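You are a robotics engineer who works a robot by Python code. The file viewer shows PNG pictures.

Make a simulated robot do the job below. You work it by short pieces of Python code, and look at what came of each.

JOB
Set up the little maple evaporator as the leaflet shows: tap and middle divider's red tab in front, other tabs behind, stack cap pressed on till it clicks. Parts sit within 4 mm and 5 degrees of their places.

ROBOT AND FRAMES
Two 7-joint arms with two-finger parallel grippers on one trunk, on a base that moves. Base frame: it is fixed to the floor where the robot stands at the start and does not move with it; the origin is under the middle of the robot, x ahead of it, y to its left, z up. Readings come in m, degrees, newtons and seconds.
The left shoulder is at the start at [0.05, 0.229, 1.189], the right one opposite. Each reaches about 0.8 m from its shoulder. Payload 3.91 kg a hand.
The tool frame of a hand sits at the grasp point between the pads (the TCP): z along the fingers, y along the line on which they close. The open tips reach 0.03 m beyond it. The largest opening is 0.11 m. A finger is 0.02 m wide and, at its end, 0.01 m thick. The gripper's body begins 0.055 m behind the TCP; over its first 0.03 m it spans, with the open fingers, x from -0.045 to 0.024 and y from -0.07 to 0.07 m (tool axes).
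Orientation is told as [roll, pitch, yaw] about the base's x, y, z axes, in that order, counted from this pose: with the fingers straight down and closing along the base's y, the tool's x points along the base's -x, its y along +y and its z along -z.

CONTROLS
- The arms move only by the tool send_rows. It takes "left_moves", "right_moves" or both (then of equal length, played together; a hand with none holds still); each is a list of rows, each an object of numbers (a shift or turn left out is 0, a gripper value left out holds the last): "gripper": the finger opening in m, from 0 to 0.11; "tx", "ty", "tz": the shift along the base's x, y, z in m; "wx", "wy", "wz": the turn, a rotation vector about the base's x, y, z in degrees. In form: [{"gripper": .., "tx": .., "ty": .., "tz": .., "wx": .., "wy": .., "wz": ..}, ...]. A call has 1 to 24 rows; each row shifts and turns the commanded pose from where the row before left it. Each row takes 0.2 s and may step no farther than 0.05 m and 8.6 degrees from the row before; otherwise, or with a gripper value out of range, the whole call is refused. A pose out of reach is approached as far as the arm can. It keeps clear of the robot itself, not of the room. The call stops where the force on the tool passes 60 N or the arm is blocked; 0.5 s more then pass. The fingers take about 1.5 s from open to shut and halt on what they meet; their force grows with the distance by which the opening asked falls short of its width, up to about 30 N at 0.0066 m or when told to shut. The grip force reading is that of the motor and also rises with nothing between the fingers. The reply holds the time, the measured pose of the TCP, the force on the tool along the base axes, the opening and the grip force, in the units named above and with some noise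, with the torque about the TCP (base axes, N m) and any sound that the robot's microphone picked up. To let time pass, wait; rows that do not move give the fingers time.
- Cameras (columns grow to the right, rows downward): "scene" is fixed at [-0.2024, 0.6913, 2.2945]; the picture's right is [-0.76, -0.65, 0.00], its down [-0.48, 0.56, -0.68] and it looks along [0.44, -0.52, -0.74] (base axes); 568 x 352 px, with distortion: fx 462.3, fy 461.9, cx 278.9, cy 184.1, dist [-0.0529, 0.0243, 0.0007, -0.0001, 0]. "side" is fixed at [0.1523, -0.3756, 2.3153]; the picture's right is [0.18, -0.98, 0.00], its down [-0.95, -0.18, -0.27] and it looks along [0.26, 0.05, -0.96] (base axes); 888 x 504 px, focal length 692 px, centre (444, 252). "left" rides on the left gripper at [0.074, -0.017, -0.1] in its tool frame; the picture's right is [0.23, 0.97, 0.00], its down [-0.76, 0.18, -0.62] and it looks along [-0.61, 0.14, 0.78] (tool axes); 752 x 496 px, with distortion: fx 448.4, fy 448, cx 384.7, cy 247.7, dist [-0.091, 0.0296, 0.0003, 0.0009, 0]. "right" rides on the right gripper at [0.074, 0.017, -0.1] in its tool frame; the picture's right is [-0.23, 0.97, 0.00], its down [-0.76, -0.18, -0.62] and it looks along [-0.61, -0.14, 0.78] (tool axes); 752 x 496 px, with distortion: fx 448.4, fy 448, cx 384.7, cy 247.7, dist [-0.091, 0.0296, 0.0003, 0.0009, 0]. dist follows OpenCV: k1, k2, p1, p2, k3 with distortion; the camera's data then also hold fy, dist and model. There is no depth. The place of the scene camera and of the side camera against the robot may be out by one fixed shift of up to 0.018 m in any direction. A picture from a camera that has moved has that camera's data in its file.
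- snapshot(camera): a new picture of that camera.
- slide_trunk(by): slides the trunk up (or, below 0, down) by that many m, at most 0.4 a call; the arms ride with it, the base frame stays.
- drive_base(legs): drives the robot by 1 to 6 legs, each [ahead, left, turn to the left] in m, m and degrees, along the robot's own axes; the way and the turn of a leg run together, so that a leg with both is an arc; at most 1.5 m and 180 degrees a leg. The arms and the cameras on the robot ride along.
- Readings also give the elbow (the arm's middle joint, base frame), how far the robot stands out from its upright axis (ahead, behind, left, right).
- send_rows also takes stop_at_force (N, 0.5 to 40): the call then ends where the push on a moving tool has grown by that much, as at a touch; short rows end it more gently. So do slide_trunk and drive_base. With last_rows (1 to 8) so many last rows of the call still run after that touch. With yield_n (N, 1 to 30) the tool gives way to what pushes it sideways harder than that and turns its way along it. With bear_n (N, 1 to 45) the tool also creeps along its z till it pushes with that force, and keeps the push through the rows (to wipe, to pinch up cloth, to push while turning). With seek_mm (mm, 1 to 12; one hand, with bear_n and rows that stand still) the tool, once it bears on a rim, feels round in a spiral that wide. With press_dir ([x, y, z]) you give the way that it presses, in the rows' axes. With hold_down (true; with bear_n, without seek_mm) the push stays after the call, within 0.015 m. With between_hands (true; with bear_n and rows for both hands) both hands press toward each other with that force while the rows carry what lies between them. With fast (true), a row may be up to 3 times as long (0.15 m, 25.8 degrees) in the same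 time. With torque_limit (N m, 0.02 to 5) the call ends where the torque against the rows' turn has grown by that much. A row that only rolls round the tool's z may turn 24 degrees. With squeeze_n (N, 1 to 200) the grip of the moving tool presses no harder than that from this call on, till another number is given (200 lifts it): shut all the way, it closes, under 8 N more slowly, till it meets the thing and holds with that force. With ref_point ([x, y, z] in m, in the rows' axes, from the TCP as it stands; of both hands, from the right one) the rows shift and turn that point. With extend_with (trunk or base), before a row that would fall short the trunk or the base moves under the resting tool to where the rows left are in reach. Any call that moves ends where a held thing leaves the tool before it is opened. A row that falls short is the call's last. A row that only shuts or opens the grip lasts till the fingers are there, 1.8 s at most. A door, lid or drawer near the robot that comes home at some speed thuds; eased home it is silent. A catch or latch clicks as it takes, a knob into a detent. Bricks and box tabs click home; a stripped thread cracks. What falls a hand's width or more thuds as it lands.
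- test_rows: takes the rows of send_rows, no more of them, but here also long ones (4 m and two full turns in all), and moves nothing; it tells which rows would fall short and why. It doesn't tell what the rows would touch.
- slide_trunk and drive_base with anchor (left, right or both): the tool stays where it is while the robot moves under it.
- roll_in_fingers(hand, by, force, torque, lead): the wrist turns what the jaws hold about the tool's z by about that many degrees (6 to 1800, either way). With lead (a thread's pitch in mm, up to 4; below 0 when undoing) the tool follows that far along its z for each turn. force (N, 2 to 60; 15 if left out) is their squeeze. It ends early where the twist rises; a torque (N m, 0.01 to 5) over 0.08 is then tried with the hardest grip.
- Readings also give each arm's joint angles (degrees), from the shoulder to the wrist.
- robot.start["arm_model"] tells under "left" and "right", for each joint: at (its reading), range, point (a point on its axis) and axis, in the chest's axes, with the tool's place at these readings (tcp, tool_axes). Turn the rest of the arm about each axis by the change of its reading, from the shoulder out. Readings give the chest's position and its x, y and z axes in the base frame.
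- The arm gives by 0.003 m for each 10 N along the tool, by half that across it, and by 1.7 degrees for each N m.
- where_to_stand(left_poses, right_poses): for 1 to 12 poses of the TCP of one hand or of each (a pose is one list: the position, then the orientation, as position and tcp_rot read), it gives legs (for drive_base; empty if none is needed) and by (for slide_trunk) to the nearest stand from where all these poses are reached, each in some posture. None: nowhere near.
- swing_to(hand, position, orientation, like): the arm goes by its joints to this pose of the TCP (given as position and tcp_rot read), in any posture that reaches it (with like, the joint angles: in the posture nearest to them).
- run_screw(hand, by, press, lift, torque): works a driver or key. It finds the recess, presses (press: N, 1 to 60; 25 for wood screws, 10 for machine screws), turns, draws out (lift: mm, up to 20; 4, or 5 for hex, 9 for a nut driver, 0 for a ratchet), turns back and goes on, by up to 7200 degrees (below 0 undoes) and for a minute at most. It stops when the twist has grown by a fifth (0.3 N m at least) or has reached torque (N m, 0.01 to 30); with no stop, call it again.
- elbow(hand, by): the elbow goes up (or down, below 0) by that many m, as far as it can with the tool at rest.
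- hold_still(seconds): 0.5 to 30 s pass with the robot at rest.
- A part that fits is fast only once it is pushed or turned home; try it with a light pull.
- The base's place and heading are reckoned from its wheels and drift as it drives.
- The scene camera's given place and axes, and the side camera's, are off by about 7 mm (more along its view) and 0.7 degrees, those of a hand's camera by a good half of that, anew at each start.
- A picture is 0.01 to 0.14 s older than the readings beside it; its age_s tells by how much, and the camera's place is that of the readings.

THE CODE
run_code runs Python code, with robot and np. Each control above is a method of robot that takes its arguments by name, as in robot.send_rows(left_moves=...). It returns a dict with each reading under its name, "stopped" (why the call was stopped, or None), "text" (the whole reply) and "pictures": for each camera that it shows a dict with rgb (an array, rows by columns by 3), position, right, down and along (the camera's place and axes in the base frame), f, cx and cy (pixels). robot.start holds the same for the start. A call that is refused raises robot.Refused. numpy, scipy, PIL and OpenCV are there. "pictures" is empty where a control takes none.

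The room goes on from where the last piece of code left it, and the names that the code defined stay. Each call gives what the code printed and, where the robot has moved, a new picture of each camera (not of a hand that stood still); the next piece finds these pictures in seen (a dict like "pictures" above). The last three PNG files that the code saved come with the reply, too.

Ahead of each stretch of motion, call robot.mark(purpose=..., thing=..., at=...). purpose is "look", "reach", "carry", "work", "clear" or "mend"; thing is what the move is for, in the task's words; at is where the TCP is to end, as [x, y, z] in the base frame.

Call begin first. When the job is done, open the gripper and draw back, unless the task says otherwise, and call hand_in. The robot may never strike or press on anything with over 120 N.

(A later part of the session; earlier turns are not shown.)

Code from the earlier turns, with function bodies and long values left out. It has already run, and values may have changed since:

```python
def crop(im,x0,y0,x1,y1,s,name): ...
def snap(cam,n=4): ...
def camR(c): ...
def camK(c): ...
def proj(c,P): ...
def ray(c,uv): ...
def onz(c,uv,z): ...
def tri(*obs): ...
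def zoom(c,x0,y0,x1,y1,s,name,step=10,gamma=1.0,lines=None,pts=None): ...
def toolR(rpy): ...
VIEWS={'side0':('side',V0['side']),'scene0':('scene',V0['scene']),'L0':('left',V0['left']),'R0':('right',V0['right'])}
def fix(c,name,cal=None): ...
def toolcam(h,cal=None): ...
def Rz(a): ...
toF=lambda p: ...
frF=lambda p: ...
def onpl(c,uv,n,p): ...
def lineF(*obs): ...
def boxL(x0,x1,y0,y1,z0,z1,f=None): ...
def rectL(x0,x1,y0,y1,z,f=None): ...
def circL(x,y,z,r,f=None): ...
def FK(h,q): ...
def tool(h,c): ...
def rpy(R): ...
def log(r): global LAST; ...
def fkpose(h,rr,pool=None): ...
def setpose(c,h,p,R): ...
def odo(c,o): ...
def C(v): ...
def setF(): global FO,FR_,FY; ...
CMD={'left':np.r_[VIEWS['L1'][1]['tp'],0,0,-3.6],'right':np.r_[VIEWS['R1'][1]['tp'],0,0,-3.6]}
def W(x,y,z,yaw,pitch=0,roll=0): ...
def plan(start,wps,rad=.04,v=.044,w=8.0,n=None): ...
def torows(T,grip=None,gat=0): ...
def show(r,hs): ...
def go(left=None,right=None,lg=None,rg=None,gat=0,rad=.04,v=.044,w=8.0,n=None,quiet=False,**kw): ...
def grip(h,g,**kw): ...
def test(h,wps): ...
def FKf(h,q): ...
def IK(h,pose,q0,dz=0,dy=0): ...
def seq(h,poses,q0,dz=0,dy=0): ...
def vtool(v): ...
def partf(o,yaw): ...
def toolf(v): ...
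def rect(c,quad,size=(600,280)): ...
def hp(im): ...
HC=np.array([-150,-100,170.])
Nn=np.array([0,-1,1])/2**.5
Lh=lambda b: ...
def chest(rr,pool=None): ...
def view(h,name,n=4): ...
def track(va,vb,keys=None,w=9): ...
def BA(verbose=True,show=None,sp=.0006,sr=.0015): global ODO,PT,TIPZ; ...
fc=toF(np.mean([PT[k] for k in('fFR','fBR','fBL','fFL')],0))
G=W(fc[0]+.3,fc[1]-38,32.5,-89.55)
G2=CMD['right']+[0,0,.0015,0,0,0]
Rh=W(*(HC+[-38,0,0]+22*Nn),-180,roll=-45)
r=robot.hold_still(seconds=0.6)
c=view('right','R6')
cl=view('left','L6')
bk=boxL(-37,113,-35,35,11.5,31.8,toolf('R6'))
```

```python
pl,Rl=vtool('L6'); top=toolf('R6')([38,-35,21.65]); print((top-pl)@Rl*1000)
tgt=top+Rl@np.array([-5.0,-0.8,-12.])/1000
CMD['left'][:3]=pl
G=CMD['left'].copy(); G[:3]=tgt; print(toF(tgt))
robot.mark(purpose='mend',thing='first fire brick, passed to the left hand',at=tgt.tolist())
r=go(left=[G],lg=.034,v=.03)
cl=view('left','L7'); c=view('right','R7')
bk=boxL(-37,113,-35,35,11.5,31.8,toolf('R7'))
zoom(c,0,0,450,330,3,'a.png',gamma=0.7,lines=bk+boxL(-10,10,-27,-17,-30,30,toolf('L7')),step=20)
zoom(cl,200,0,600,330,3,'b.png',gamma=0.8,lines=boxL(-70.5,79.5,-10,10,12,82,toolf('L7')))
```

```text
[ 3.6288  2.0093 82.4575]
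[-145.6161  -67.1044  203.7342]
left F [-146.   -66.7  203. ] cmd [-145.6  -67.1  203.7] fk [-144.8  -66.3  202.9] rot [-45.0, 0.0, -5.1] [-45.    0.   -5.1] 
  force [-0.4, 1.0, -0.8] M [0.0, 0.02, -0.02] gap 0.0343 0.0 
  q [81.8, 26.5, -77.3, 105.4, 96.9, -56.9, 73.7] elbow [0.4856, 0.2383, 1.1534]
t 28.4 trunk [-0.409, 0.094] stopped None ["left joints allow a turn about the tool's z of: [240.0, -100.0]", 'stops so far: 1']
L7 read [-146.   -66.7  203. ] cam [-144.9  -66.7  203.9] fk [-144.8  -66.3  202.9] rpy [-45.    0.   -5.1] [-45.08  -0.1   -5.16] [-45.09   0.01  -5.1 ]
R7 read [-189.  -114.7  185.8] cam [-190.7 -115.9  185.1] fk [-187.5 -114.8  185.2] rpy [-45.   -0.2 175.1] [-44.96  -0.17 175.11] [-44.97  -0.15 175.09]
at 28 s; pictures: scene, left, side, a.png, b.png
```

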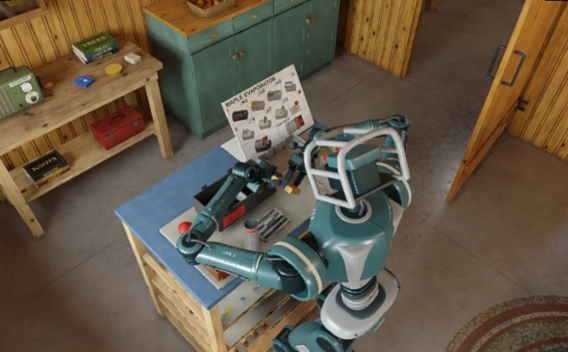

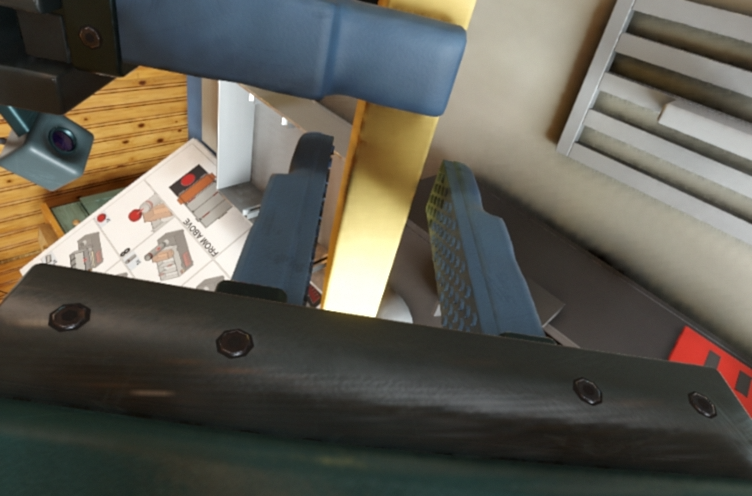

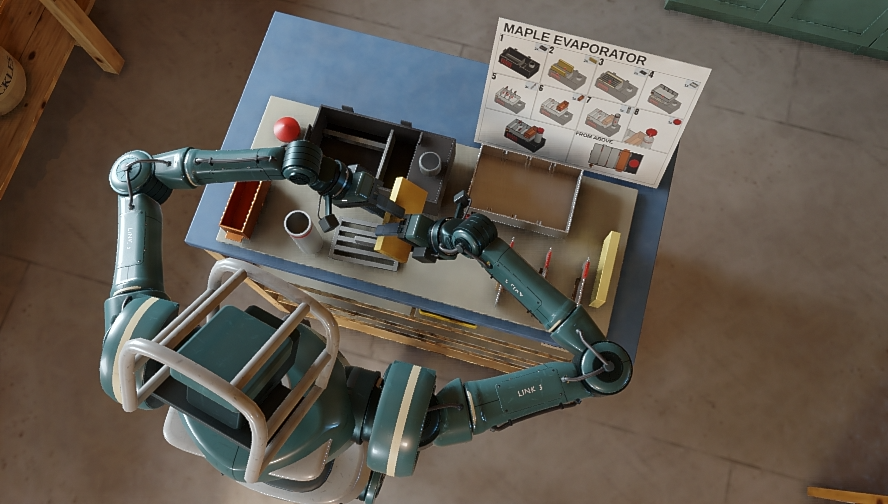

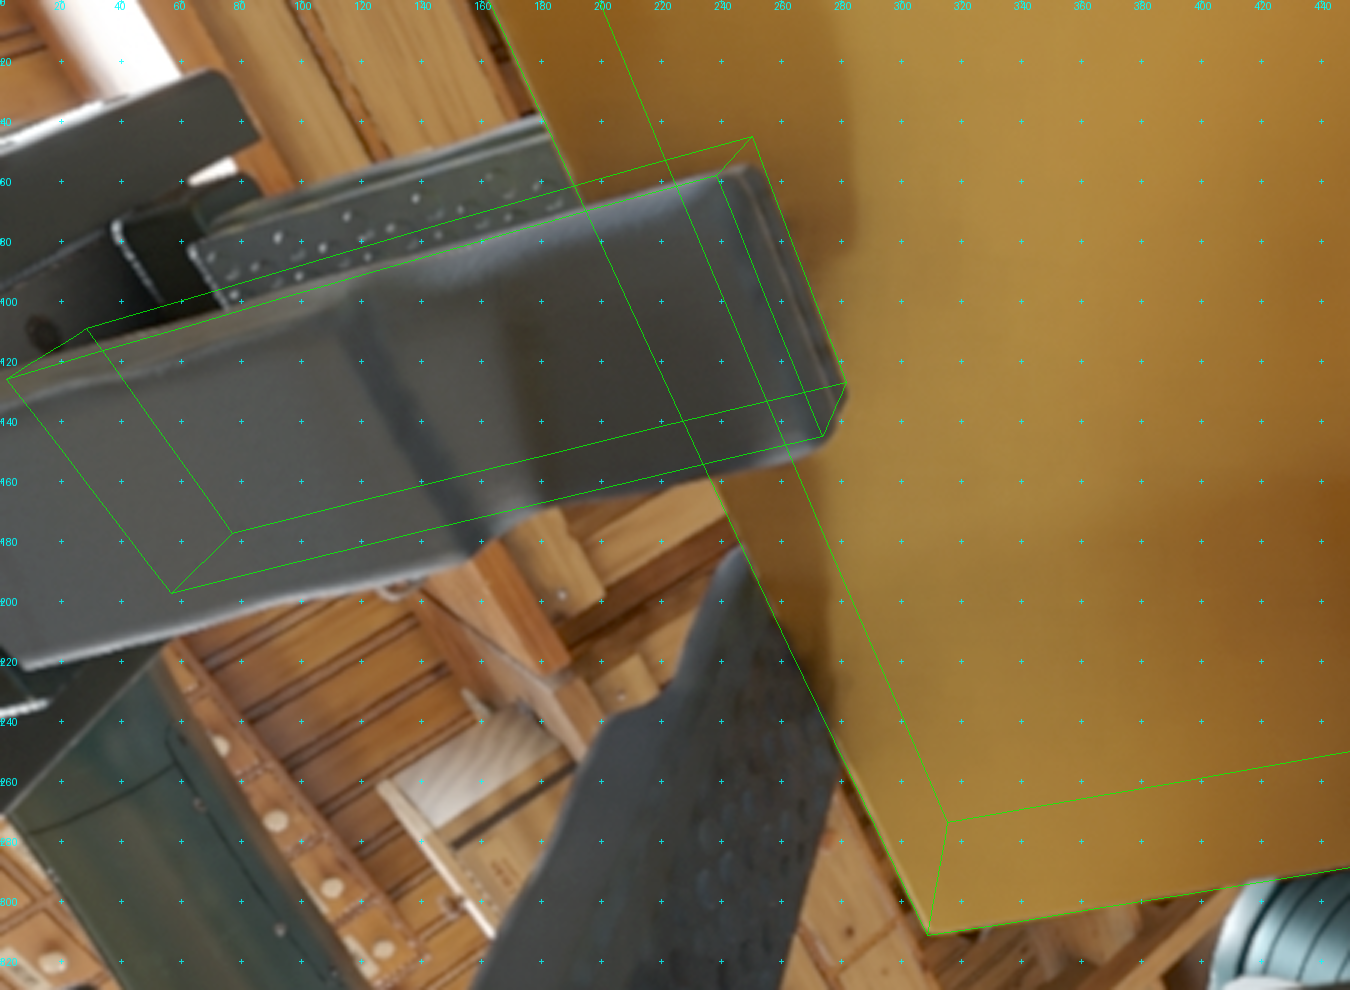

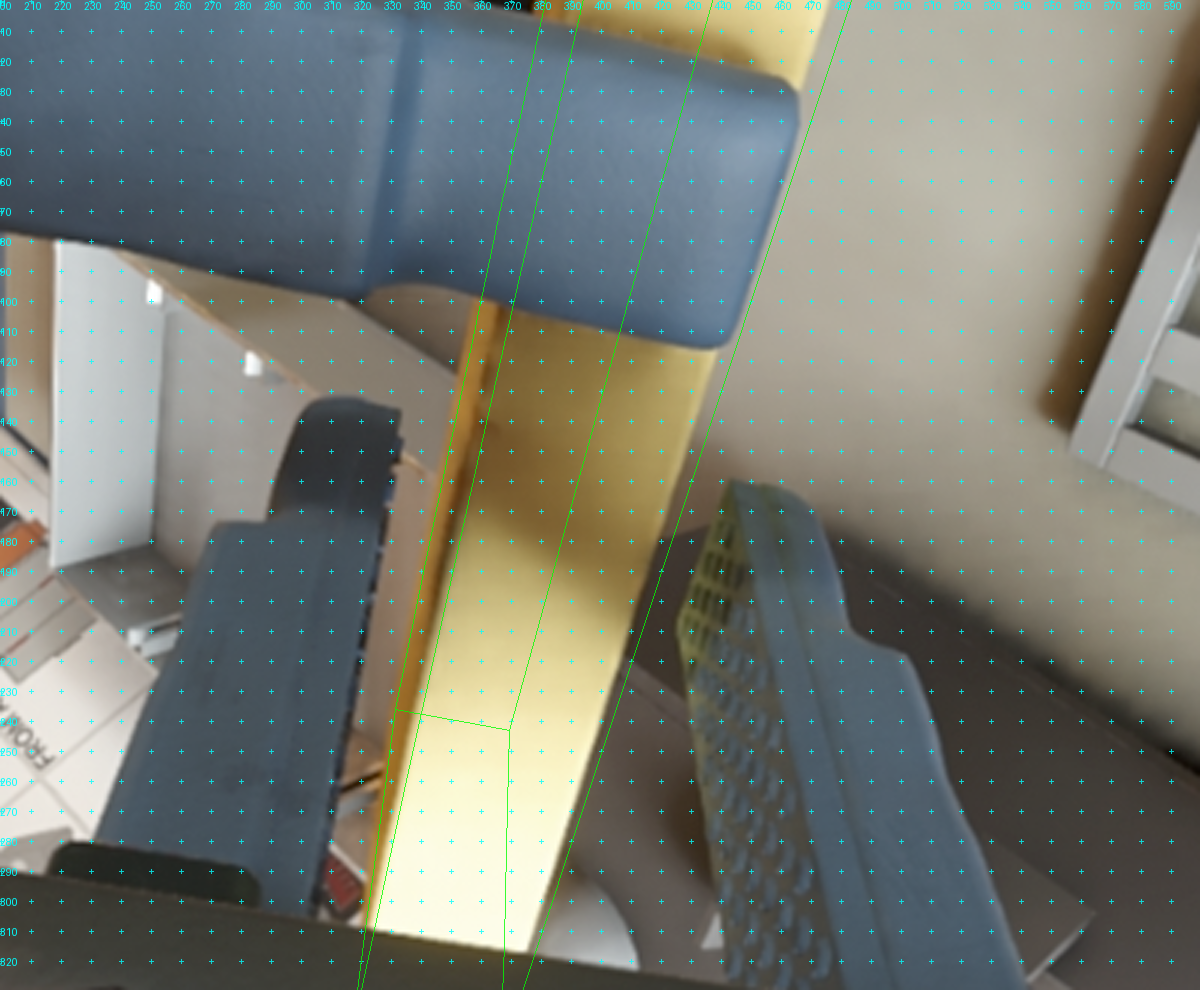

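```python
pl,Rl=vtool('L7'); G=CMD['left'].copy(); G[:3]+=Rl@np.array([-1.0,-0.8,0])/1000
r=go(left=[G],lg=.026,quiet=True)
r=robot.send_rows(left_moves=[{'gripper':.021},{'gripper':.017},{'gripper':.014},{},{}]); log(r); show(r,['left','right'])
cl=view('left','L8'); c=view('right','R8')
bk=boxL(-37,113,-35,35,11.5,31.8,toolf('R8'))
zoom(c,100,0,400,220,5,'a.png',gamma=0.7,lines=bk[:1]+boxL(-10,10,-20,-10,-30,30,toolf('L8'))[1:2],step=10)
zoom(cl,200,0,600,330,3,'b.png',gamma=0.8,lines=boxL(-70.5,79.5,-10,10,12,82,toolf('L8')))
```

```text
left F [-144.2  -66.8  203.4] cmd [-144.6  -67.7  204.3] fk [-143.9  -67.   203.5] rot [-45.2, 0.1, -5.1] [-45.    0.   -5.1] 
  force [0.1, -0.4, 0.0] M [-0.02, 0.01, 0.0] gap 0.0197 26.0 
  q [81.8, 26.3, -77.2, 105.1, 97.0, -57.0, 73.5] elbow [0.4875, 0.239, 1.1517]
right F [-189.  -114.7  185.7] cmd [-188.  -115.6  185.6] fk [-187.5 -114.8  185.2] rot [-44.9, -0.2, 175.2] [ -45.     0.  -184.9] 
  force [0.4, 0.3, -4.6] M [0.0, 0.18, 0.02] gap 0.0696 29.6 
  q [85.3, 64.7, -84.7, 125.0, -66.1, 53.5, 53.6] elbow [0.2992, -0.6009, 1.1791]
t 30.7 trunk [-0.409, 0.094] stopped None ['left_mean force: [0.15, -0.32, -0.01]', 'right_mean force: [-0.01, 0.21, -3.94]', "left joints allow a turn about the tool's z of: [240.0, -100.0]", 'stops so far: 1']
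L8 read [-144.2  -66.8  203.4] cam [-144.5  -67.4  205. ] fk [-143.9  -67.   203.5] rpy [-45.2   0.1  -5.1] [-45.13   0.13  -5.06] [-45.12  -0.    -5.17]
R8 read [-189.  -114.7  185.7] cam [-190.8 -115.9  185. ] fk [-187.5 -114.8  185.2] rpy [-44.9  -0.2 175.2] [-44.94  -0.19 175.1 ] [-44.97  -0.15 175.09]
at 31 s; pictures: scene, left, side, a.png, b.png
```

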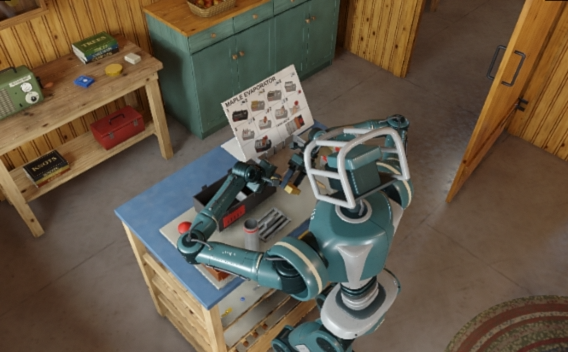

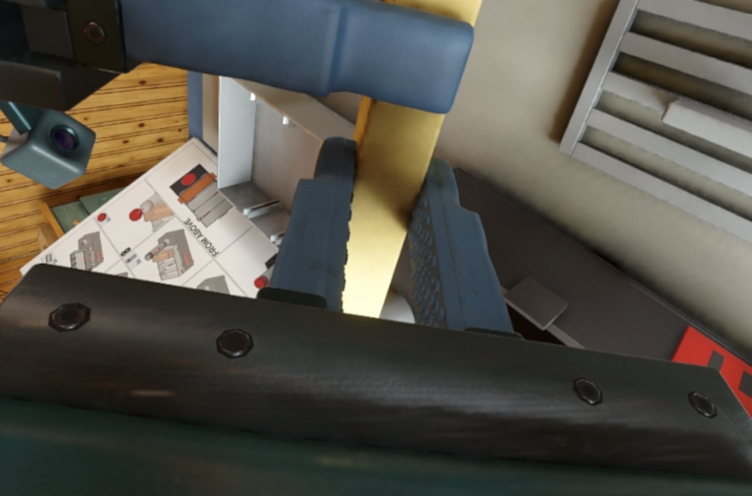

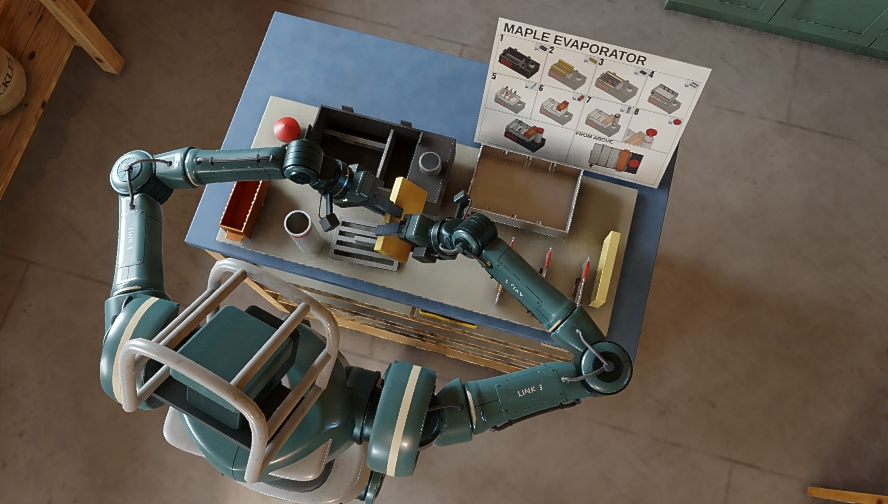

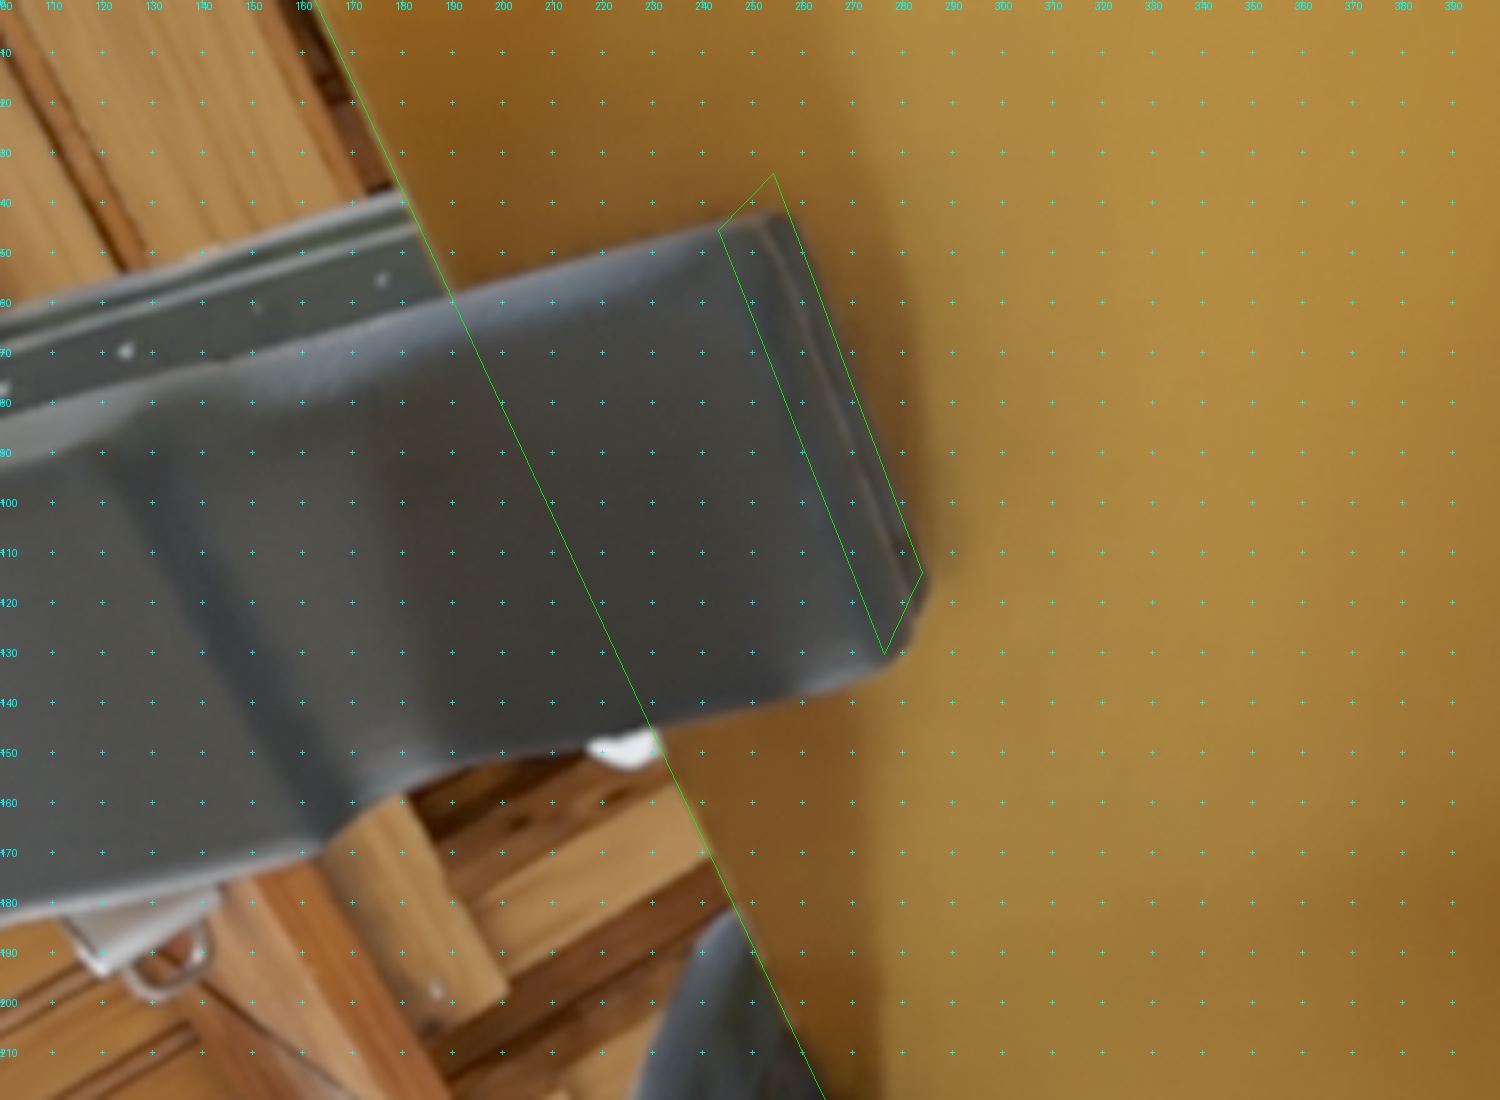

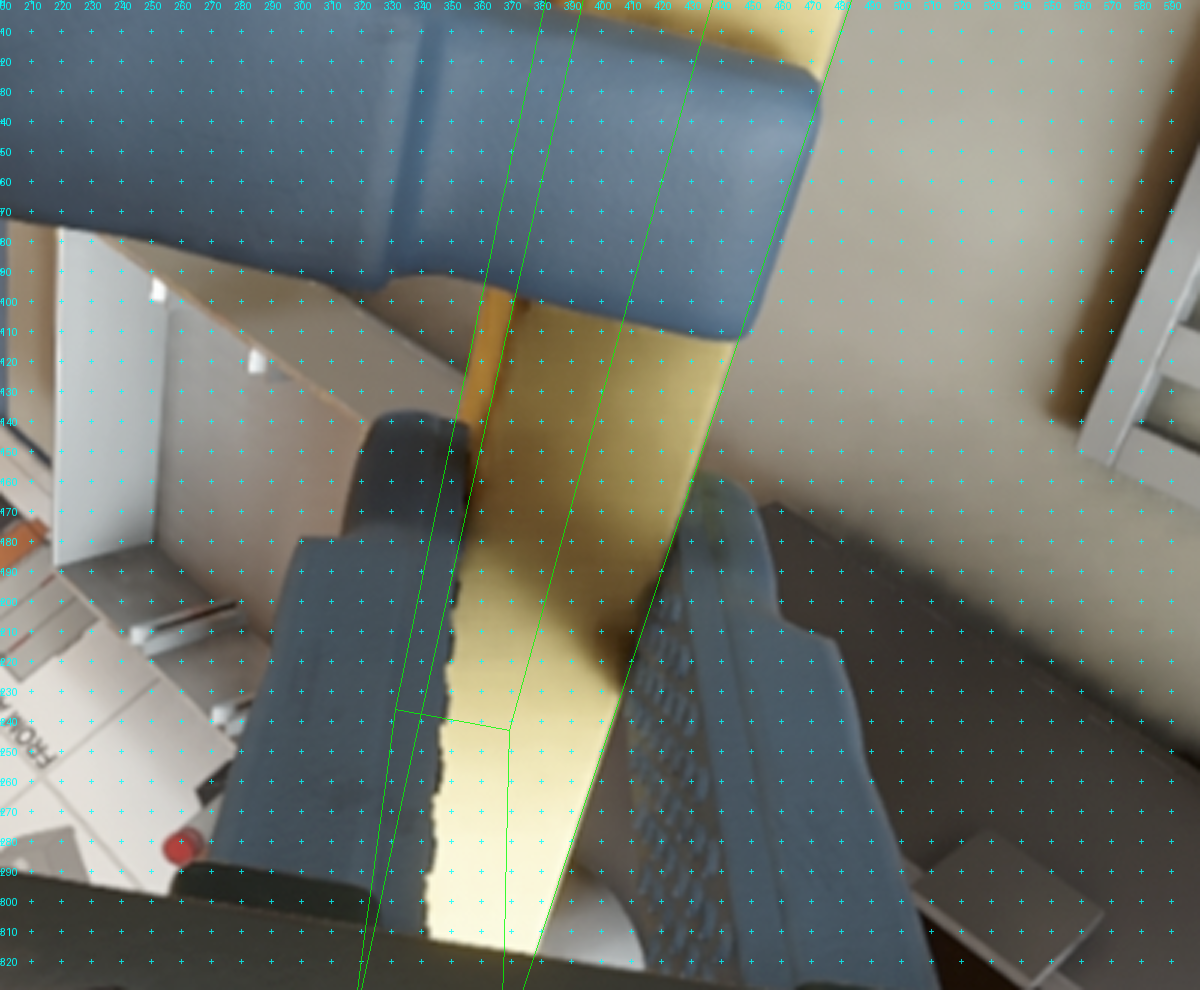

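```python
tc=toolcam('right'); q=onpl(tc,[(258.5,42.5),(286,116),(308.5,311),(505,278)],np.array([0,0,1.]),[0,0,.0115])*1000; print(q)
offA=q[:2,0].mean()-(q[2:,0].mean()+75); print('left grip off the middle',offA)
bc=toF(np.mean([PT[k] for k in('bBL','bBR','bFL','bFR')],0)); d=toF(PT['bBL'])+toF(PT['bBR'])-toF(PT['bFL'])-toF(PT['bFR']); yb=np.degrees(np.arctan2(d[1],d[0])); print(bc,yb)
back=CMD['right'].copy(); back[:3]+=FR_@Nn*.06
BP=W(bc[0]+5,bc[1],145,yb-180)
test('right',[back,BP,W(bc[0]+5,bc[1],82,yb-180),W(bc[0],bc[1],230,-180),W(-58.7,65,230,-90),W(-58.7,65,132,-90)])
robot.mark(purpose='mend',thing='first fire brick, passed to the left hand',at=back[:3].tolist())
r=robot.send_rows(right_moves=[{'gripper':.072},{'gripper':.080},{},{}]); log(r); show(r,['left','right'])
cl=view('left','L9'); c=view('right','R9')
zoom(c,100,0,600,330,3,'a.png',gamma=0.7,lines=bk[:1],step=20)
zoom(cl,200,0,600,330,3,'b.png',gamma=0.8,lines=boxL(-70.5,79.5,-10,10,12,82,toolf('L9')))
```

```text
[[ 52.2868 -17.2833  11.5   ]
 [ 33.4845 -17.2197  11.5   ]
 [-36.7419 -35.0218  11.5   ]
 [-36.3406  34.3826  11.5   ]]
left grip off the middle 4.4269157077012835
[-100.7145 -522.7668   70.6726] -0.24946209678279427
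right right hand would fall short: row 5, 6 (row 5: the arm would meet the other arm; short by 0.08 m and 13.0 degrees; the last pose is in reach with the trunk moved by -0.05 m; with extend_with the robot looks for a place from which the rows are in reach) 

left F [-144.5  -67.6  203.2] cmd [-144.6  -67.7  204.3] fk [-143.6  -67.   201.7] rot [-44.8, 0.0, -5.1] [-45.    0.   -5.1] 
  force [0.6, 0.2, 0.5] M [0.11, -0.01, 0.02] gap 0.0197 26.6 
  q [81.8, 26.2, -77.4, 105.0, 96.8, -57.1, 73.6] elbow [0.4879, 0.2376, 1.1501]
right F [-188.4 -116.3  186.8] cmd [-188.  -115.6  185.6] fk [-187.3 -114.5  186.2] rot [-45.0, -0.2, 175.1] [ -45.     0.  -184.9] 
  force [-0.3, 0.4, -0.4] M [-0.03, -0.02, 0.02] gap 0.0803 0.1 
  q [85.4, 64.6, -84.6, 124.9, -65.9, 53.7, 53.6] elbow [0.2992, -0.6009, 1.1791]
t 31.7 trunk [-0.409, 0.094] stopped None ['left_mean force: [0.55, 0.04, -0.04]', 'right_mean force: [0.07, -0.04, -1.2]', "right joints allow a turn about the tool's z of: [120.0, -230.0]", 'stops so far: 1']
L9 read [-144.5  -67.6  203.2] cam [-144.5  -68.4  202.7] fk [-143.6  -67.   201.7] rpy [-44.8   0.   -5.1] [-44.86  -0.07  -5.12] [-44.81   0.01  -5.11]
R9 read [-188.4 -116.3  186.8] cam [-188.6 -116.4  186.3] fk [-187.3 -114.5  186.2] rpy [-45.   -0.2 175.1] [-44.91  -0.17 175.1 ] [-44.96  -0.23 175.18]
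at 32 s; pictures: scene, right, side, a.png, b.png
```

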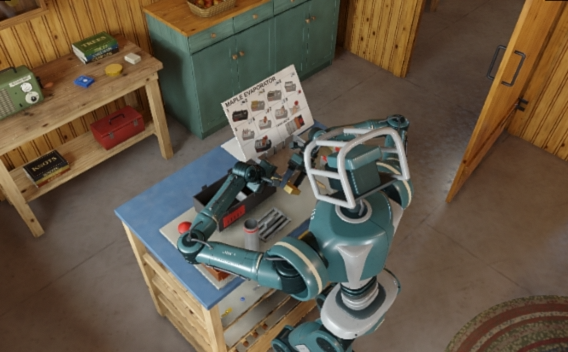

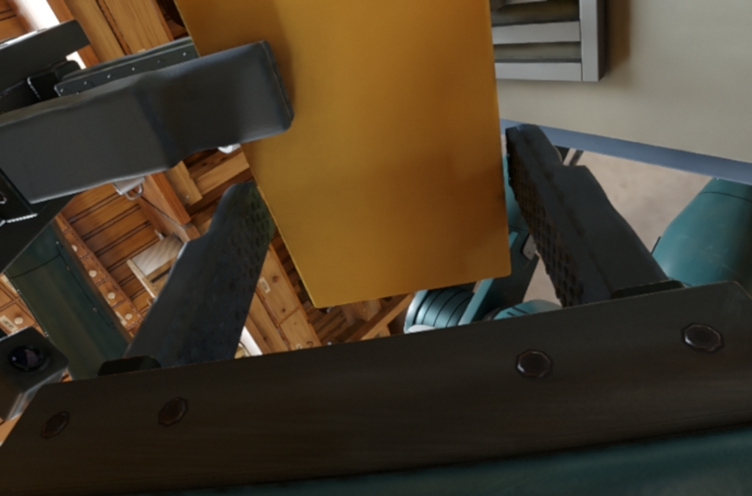

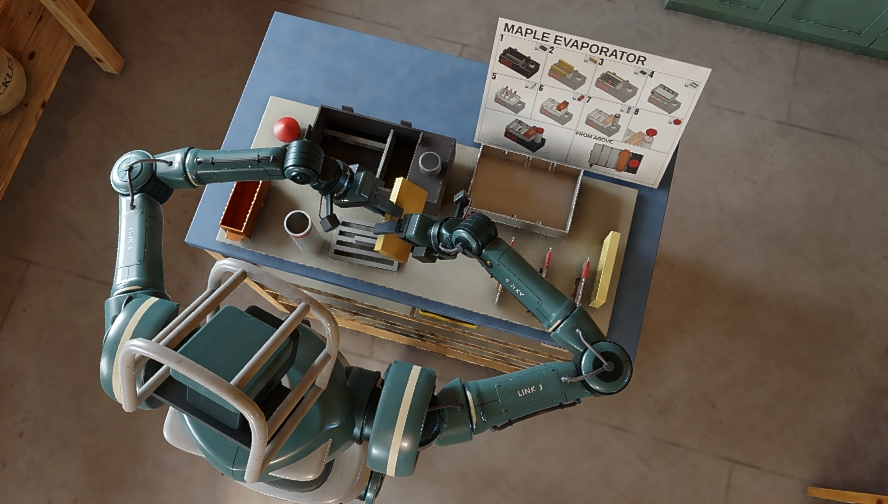

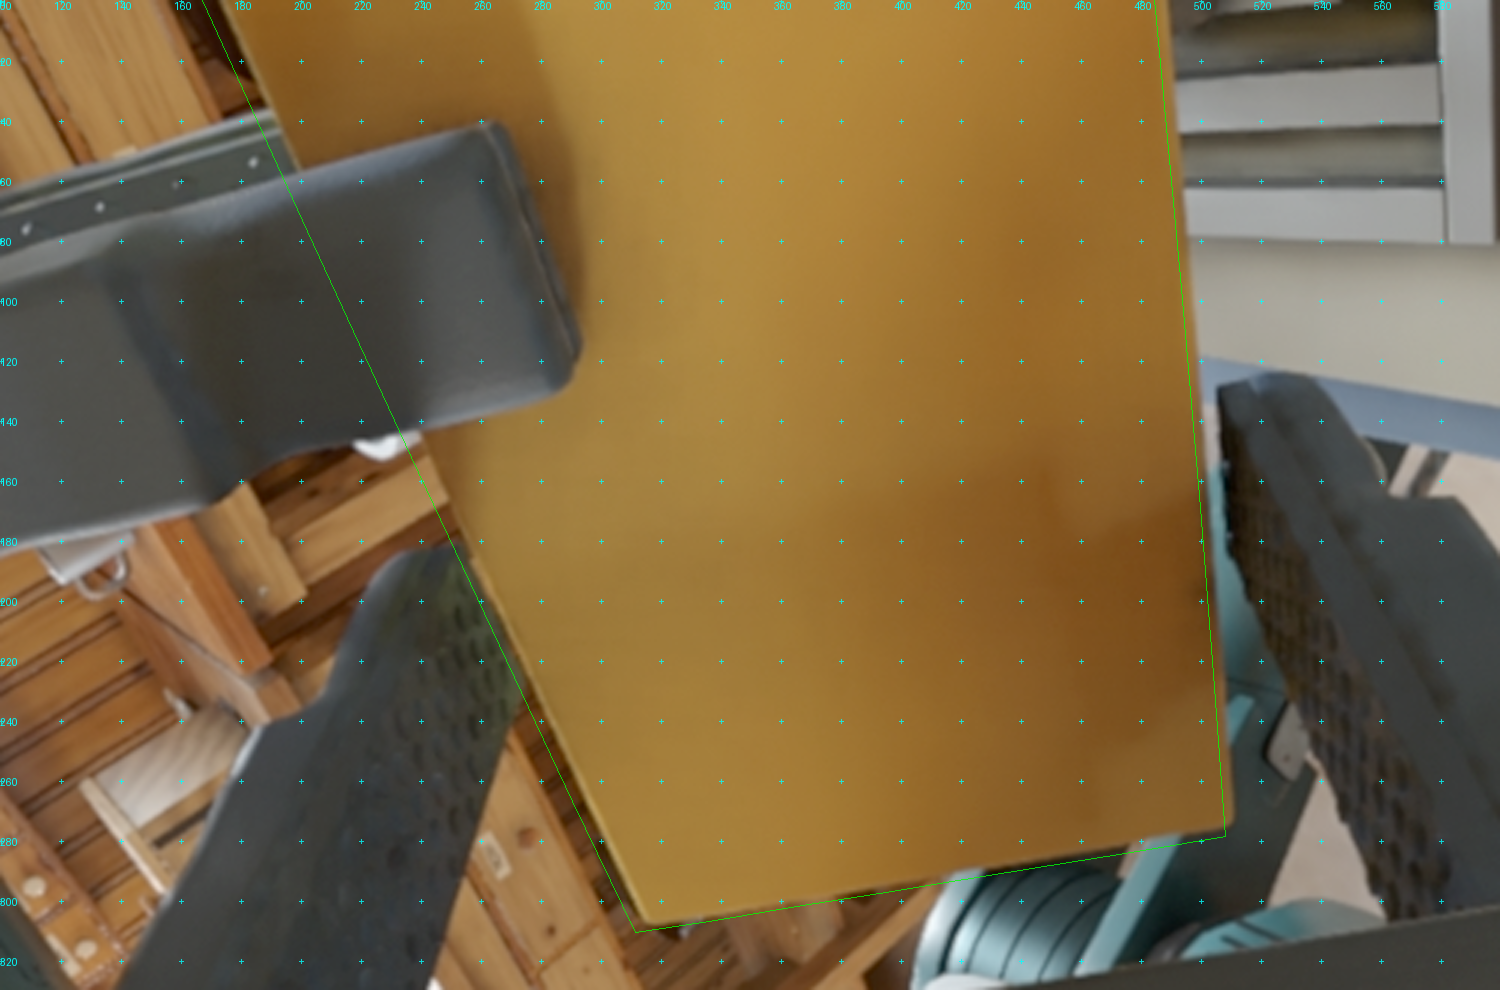

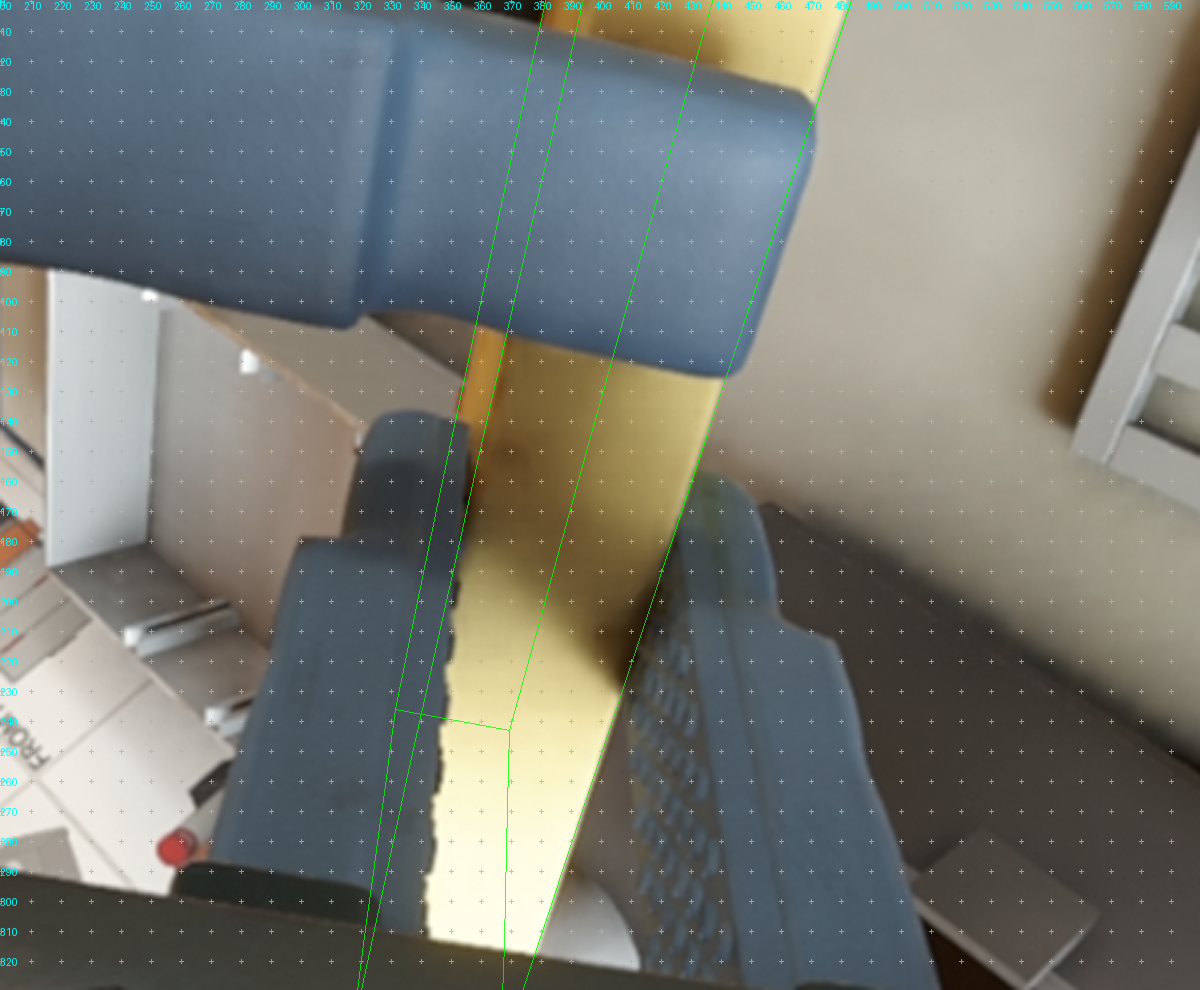

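```python
def go(left=None,right=None,lg=None,rg=None,gat=0,rad=.04,v=.044,w=8.0,n=None,quiet=False,delay={},**kw):
    wp={h:a for h,a in(('left',left),('right',right)) if a is not None}; g={'left':lg,'right':rg}
    N=max([len(plan(CMD[h],wp[h],rad,v,w))-1+delay.get(h,0) for h in wp]+[n or 0])
    T={h:plan(CMD[h],wp[h],rad,v,w,N-delay.get(h,0)) for h in wp}
    T={h:np.r_[np.repeat(T[h][:1],delay.get(h,0),0),T[h]] for h in wp}
    rows={h:torows(T[h],g[h],gat) for h in wp}
    k=-(-N//24); m=-(-N//k)
    for i in range(0,N,m):
        r=robot.send_rows(**{h+'_moves':rows[h][i:i+m] for h in wp},**kw); log(r)
        for h in wp: CMD[h]=T[h][min(i+m,N)].copy()
        if r['stopped']:
            for h in wp:
                CMD[h][:3]=(np.array(r[h+'_position'])+fkpose(h,r)[0])/2; e=np.array(r[h+'_tcp_rot'])-CMD[h][3:]; CMD[h][3:]+=(e+180)%360-180
            break
    LAST['cmd']={h:CMD[h].copy() for h in CMD}
    if not quiet: show(r,wp)
    return r
def settle(hs,t=.5):
    r=robot.hold_still(seconds=t); log(r); LAST['cmd']={h:CMD[h].copy() for h in CMD}; show(r,hs); return r
robot.mark(purpose='carry',thing='first fire brick, to the back slot of the firebox',at=frF([58.7,65.3,132]).tolist())
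r=go(right=[back,W(-110,-480,200,-180),BP],left=[W(-50,-5,240,-40,roll=-20),W(58.7,65.3,228,-90),W(58.7,65.3,192,-90)],rg=.04,gat=5,delay={'left':4},rad=.03,quiet=True)
r=settle(['left','right'])
def fbL():
    L=rectL(-75,75,-150.2,150.2,99.4)+rectL(-70.5,70.5,-76,146,99.4)+rectL(35,46.5,-6.3,146,41)+rectL(-46.5,-35,-6.3,146,41)+rectL(-70.5,70.5,-12.3,-6.3,75)+circL(0,-114,126,20)
    for s in(-1,1): L+=rectL(s*75.5,s*78.5,78,102,114)+rectL(s*75.5,s*78.5,-51.5,-27.5,114)
    return L
cl=view('left','L10'); c=view('right','R10')
zoom(cl,100,0,600,330,3.2,'a.png',gamma=0.55,lines=fbL())
zoom(c,200,0,600,330,3.5,'b.png',gamma=0.8,pts=np.array(list(PT.values())))
```

```text
left F [ 58.7  65.4 189.3] cmd [ 58.7  65.3 192. ] fk [ 59.3  64.8 189. ] rot [0.1, -0.1, -94.8] [  0.    0.  -94.9] 
  force [-0.7, -0.1, -3.6] M [0.03, 0.02, 0.02] gap 0.0197 26.1 
  q [94.9, -1.3, -85.7, 31.2, 89.1, -96.3, -58.5] elbow [0.5024, 0.0887, 1.2183]
right F [ -97.  -522.3  144.2] cmd [ -95.7 -522.8  145. ] fk [ -96.4 -521.9  143.6] rot [-0.1, 0.2, 174.8] [   0.     0.  -185.2] 
  force [0.5, -0.4, -0.6] M [0.0, 0.02, 0.05] gap 0.0402 0.1 
  q [90.3, 75.0, -87.5, 78.4, -90.5, 92.5, 5.1] elbow [0.2473, -0.6206, 1.1891]
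t 36.6 trunk [-0.409, 0.094] stopped None ['left_mean force: [0.07, -0.26, -3.6]', 'right_mean force: [0.42, 0.14, 0.02]', 'stops so far: 1']
L10 read [ 58.7  65.4 189.3] cam [ 57.2  63.6 189.7] fk [ 59.3  64.8 189. ] rpy [  0.1  -0.1 -94.8] [ -0.16  -0.22 -94.74] [ -0.03  -0.15 -94.75]
R10 read [ -97.  -522.3  144.2] cam [ -98.2 -523.6  145.4] fk [ -96.4 -521.9  143.6] rpy [ -0.1   0.2 174.8] [  0.07   0.2  174.64] [ -0.01   0.25 174.68]
at 37 s; pictures: scene, right, left, side, a.png, b.png
```

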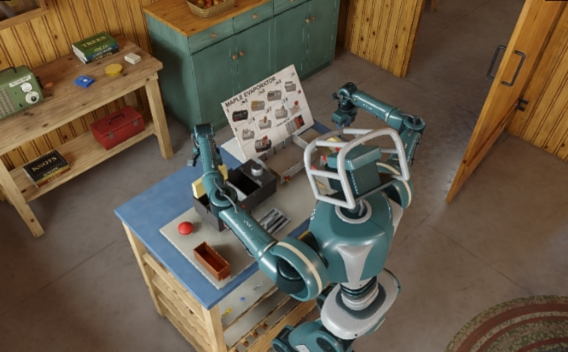

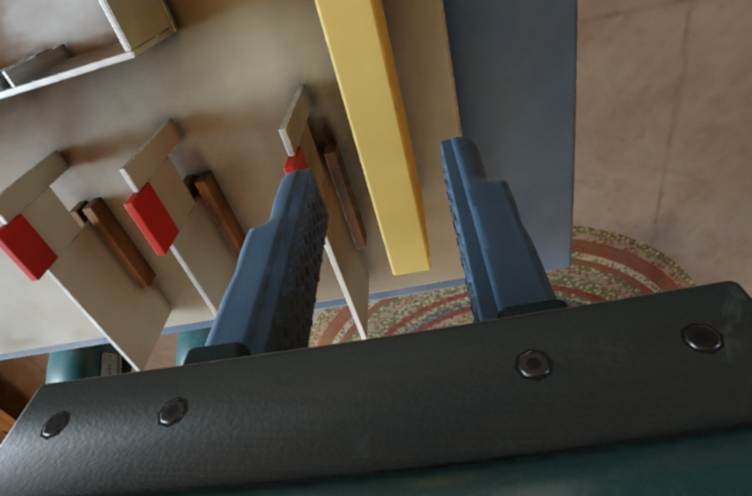

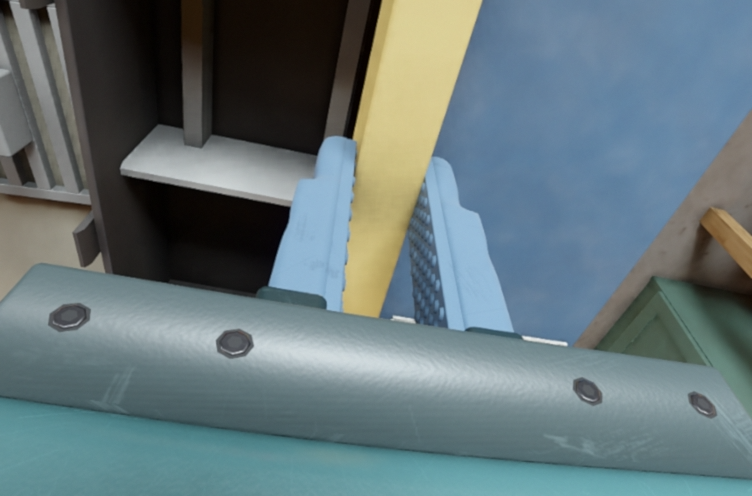

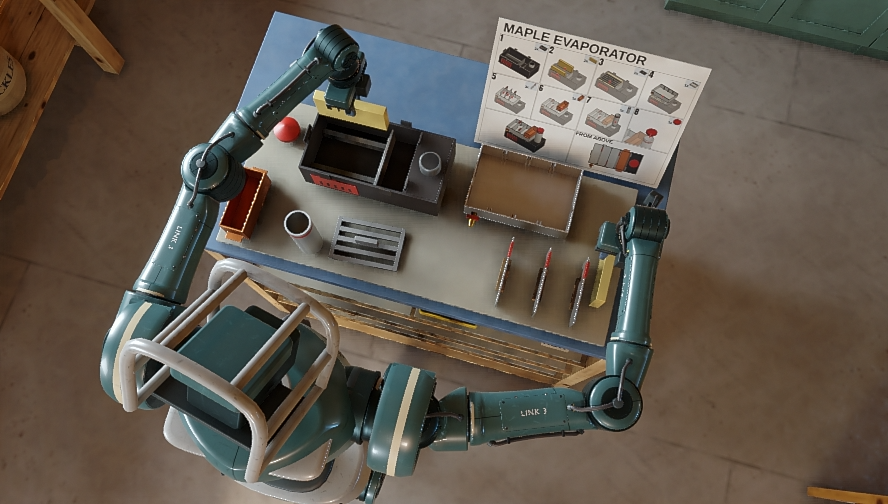

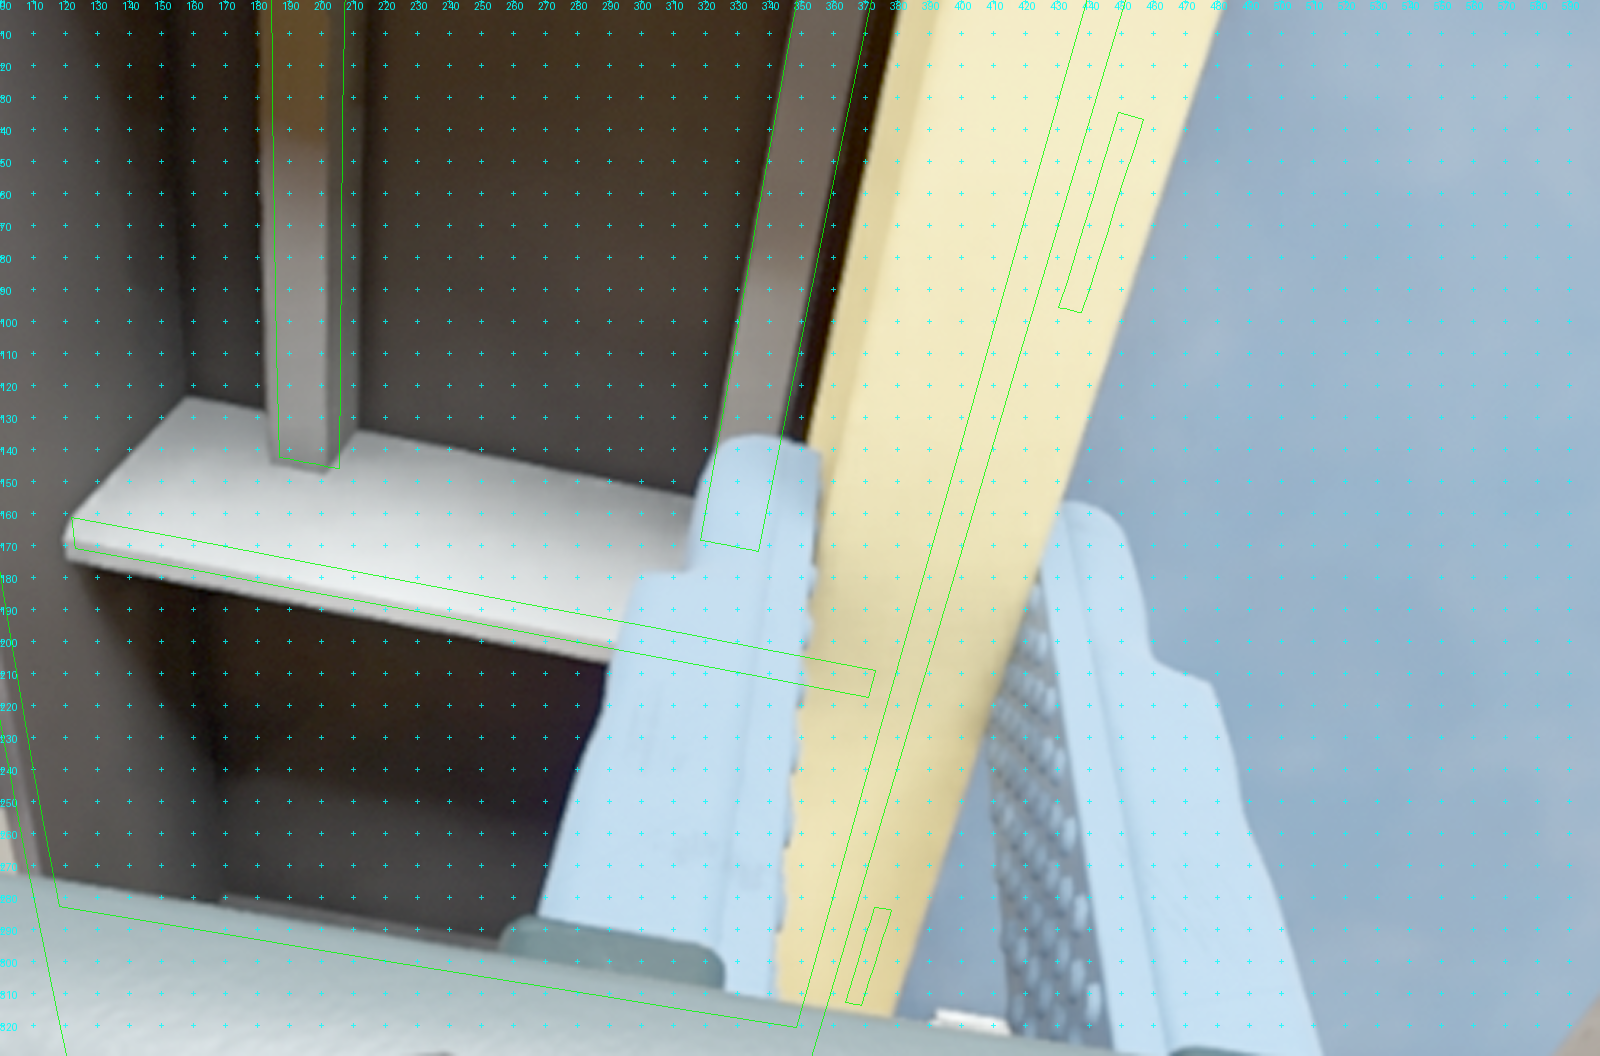

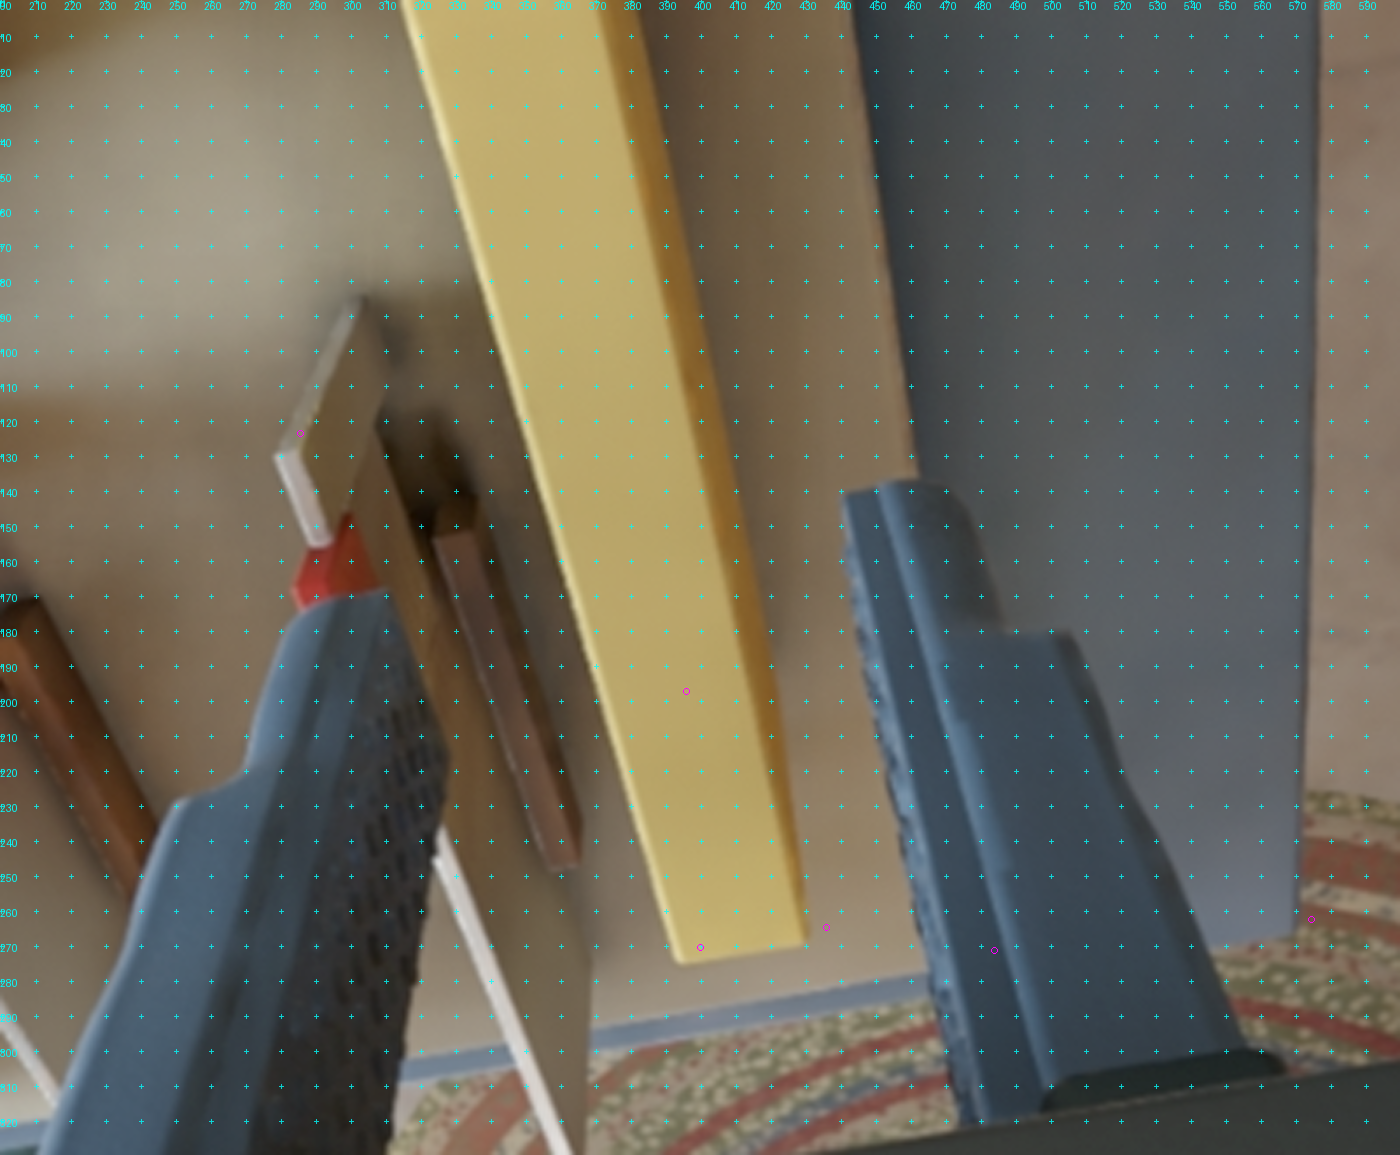

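```python
VIEWS['s3']=('side',snap('side',6))
bkL=boxL(-70.6,79.4,-10,10,12,82,toolf('L10'))
zoom(C('s3'),300,80,410,150,14,'a.png',gamma=0.7,lines=bkL)
zoom(C('R10'),0,0,300,380,4,'b.png',gamma=0.7,pts=np.array(list(PT.values())))
zoom(C('L10'),0,0,250,280,5,'c.png',gamma=0.6,lines=fbL(),pts=np.array(list(PT.values())))
```

```text
at 37 s; pictures: a.png, b.png, c.png
```

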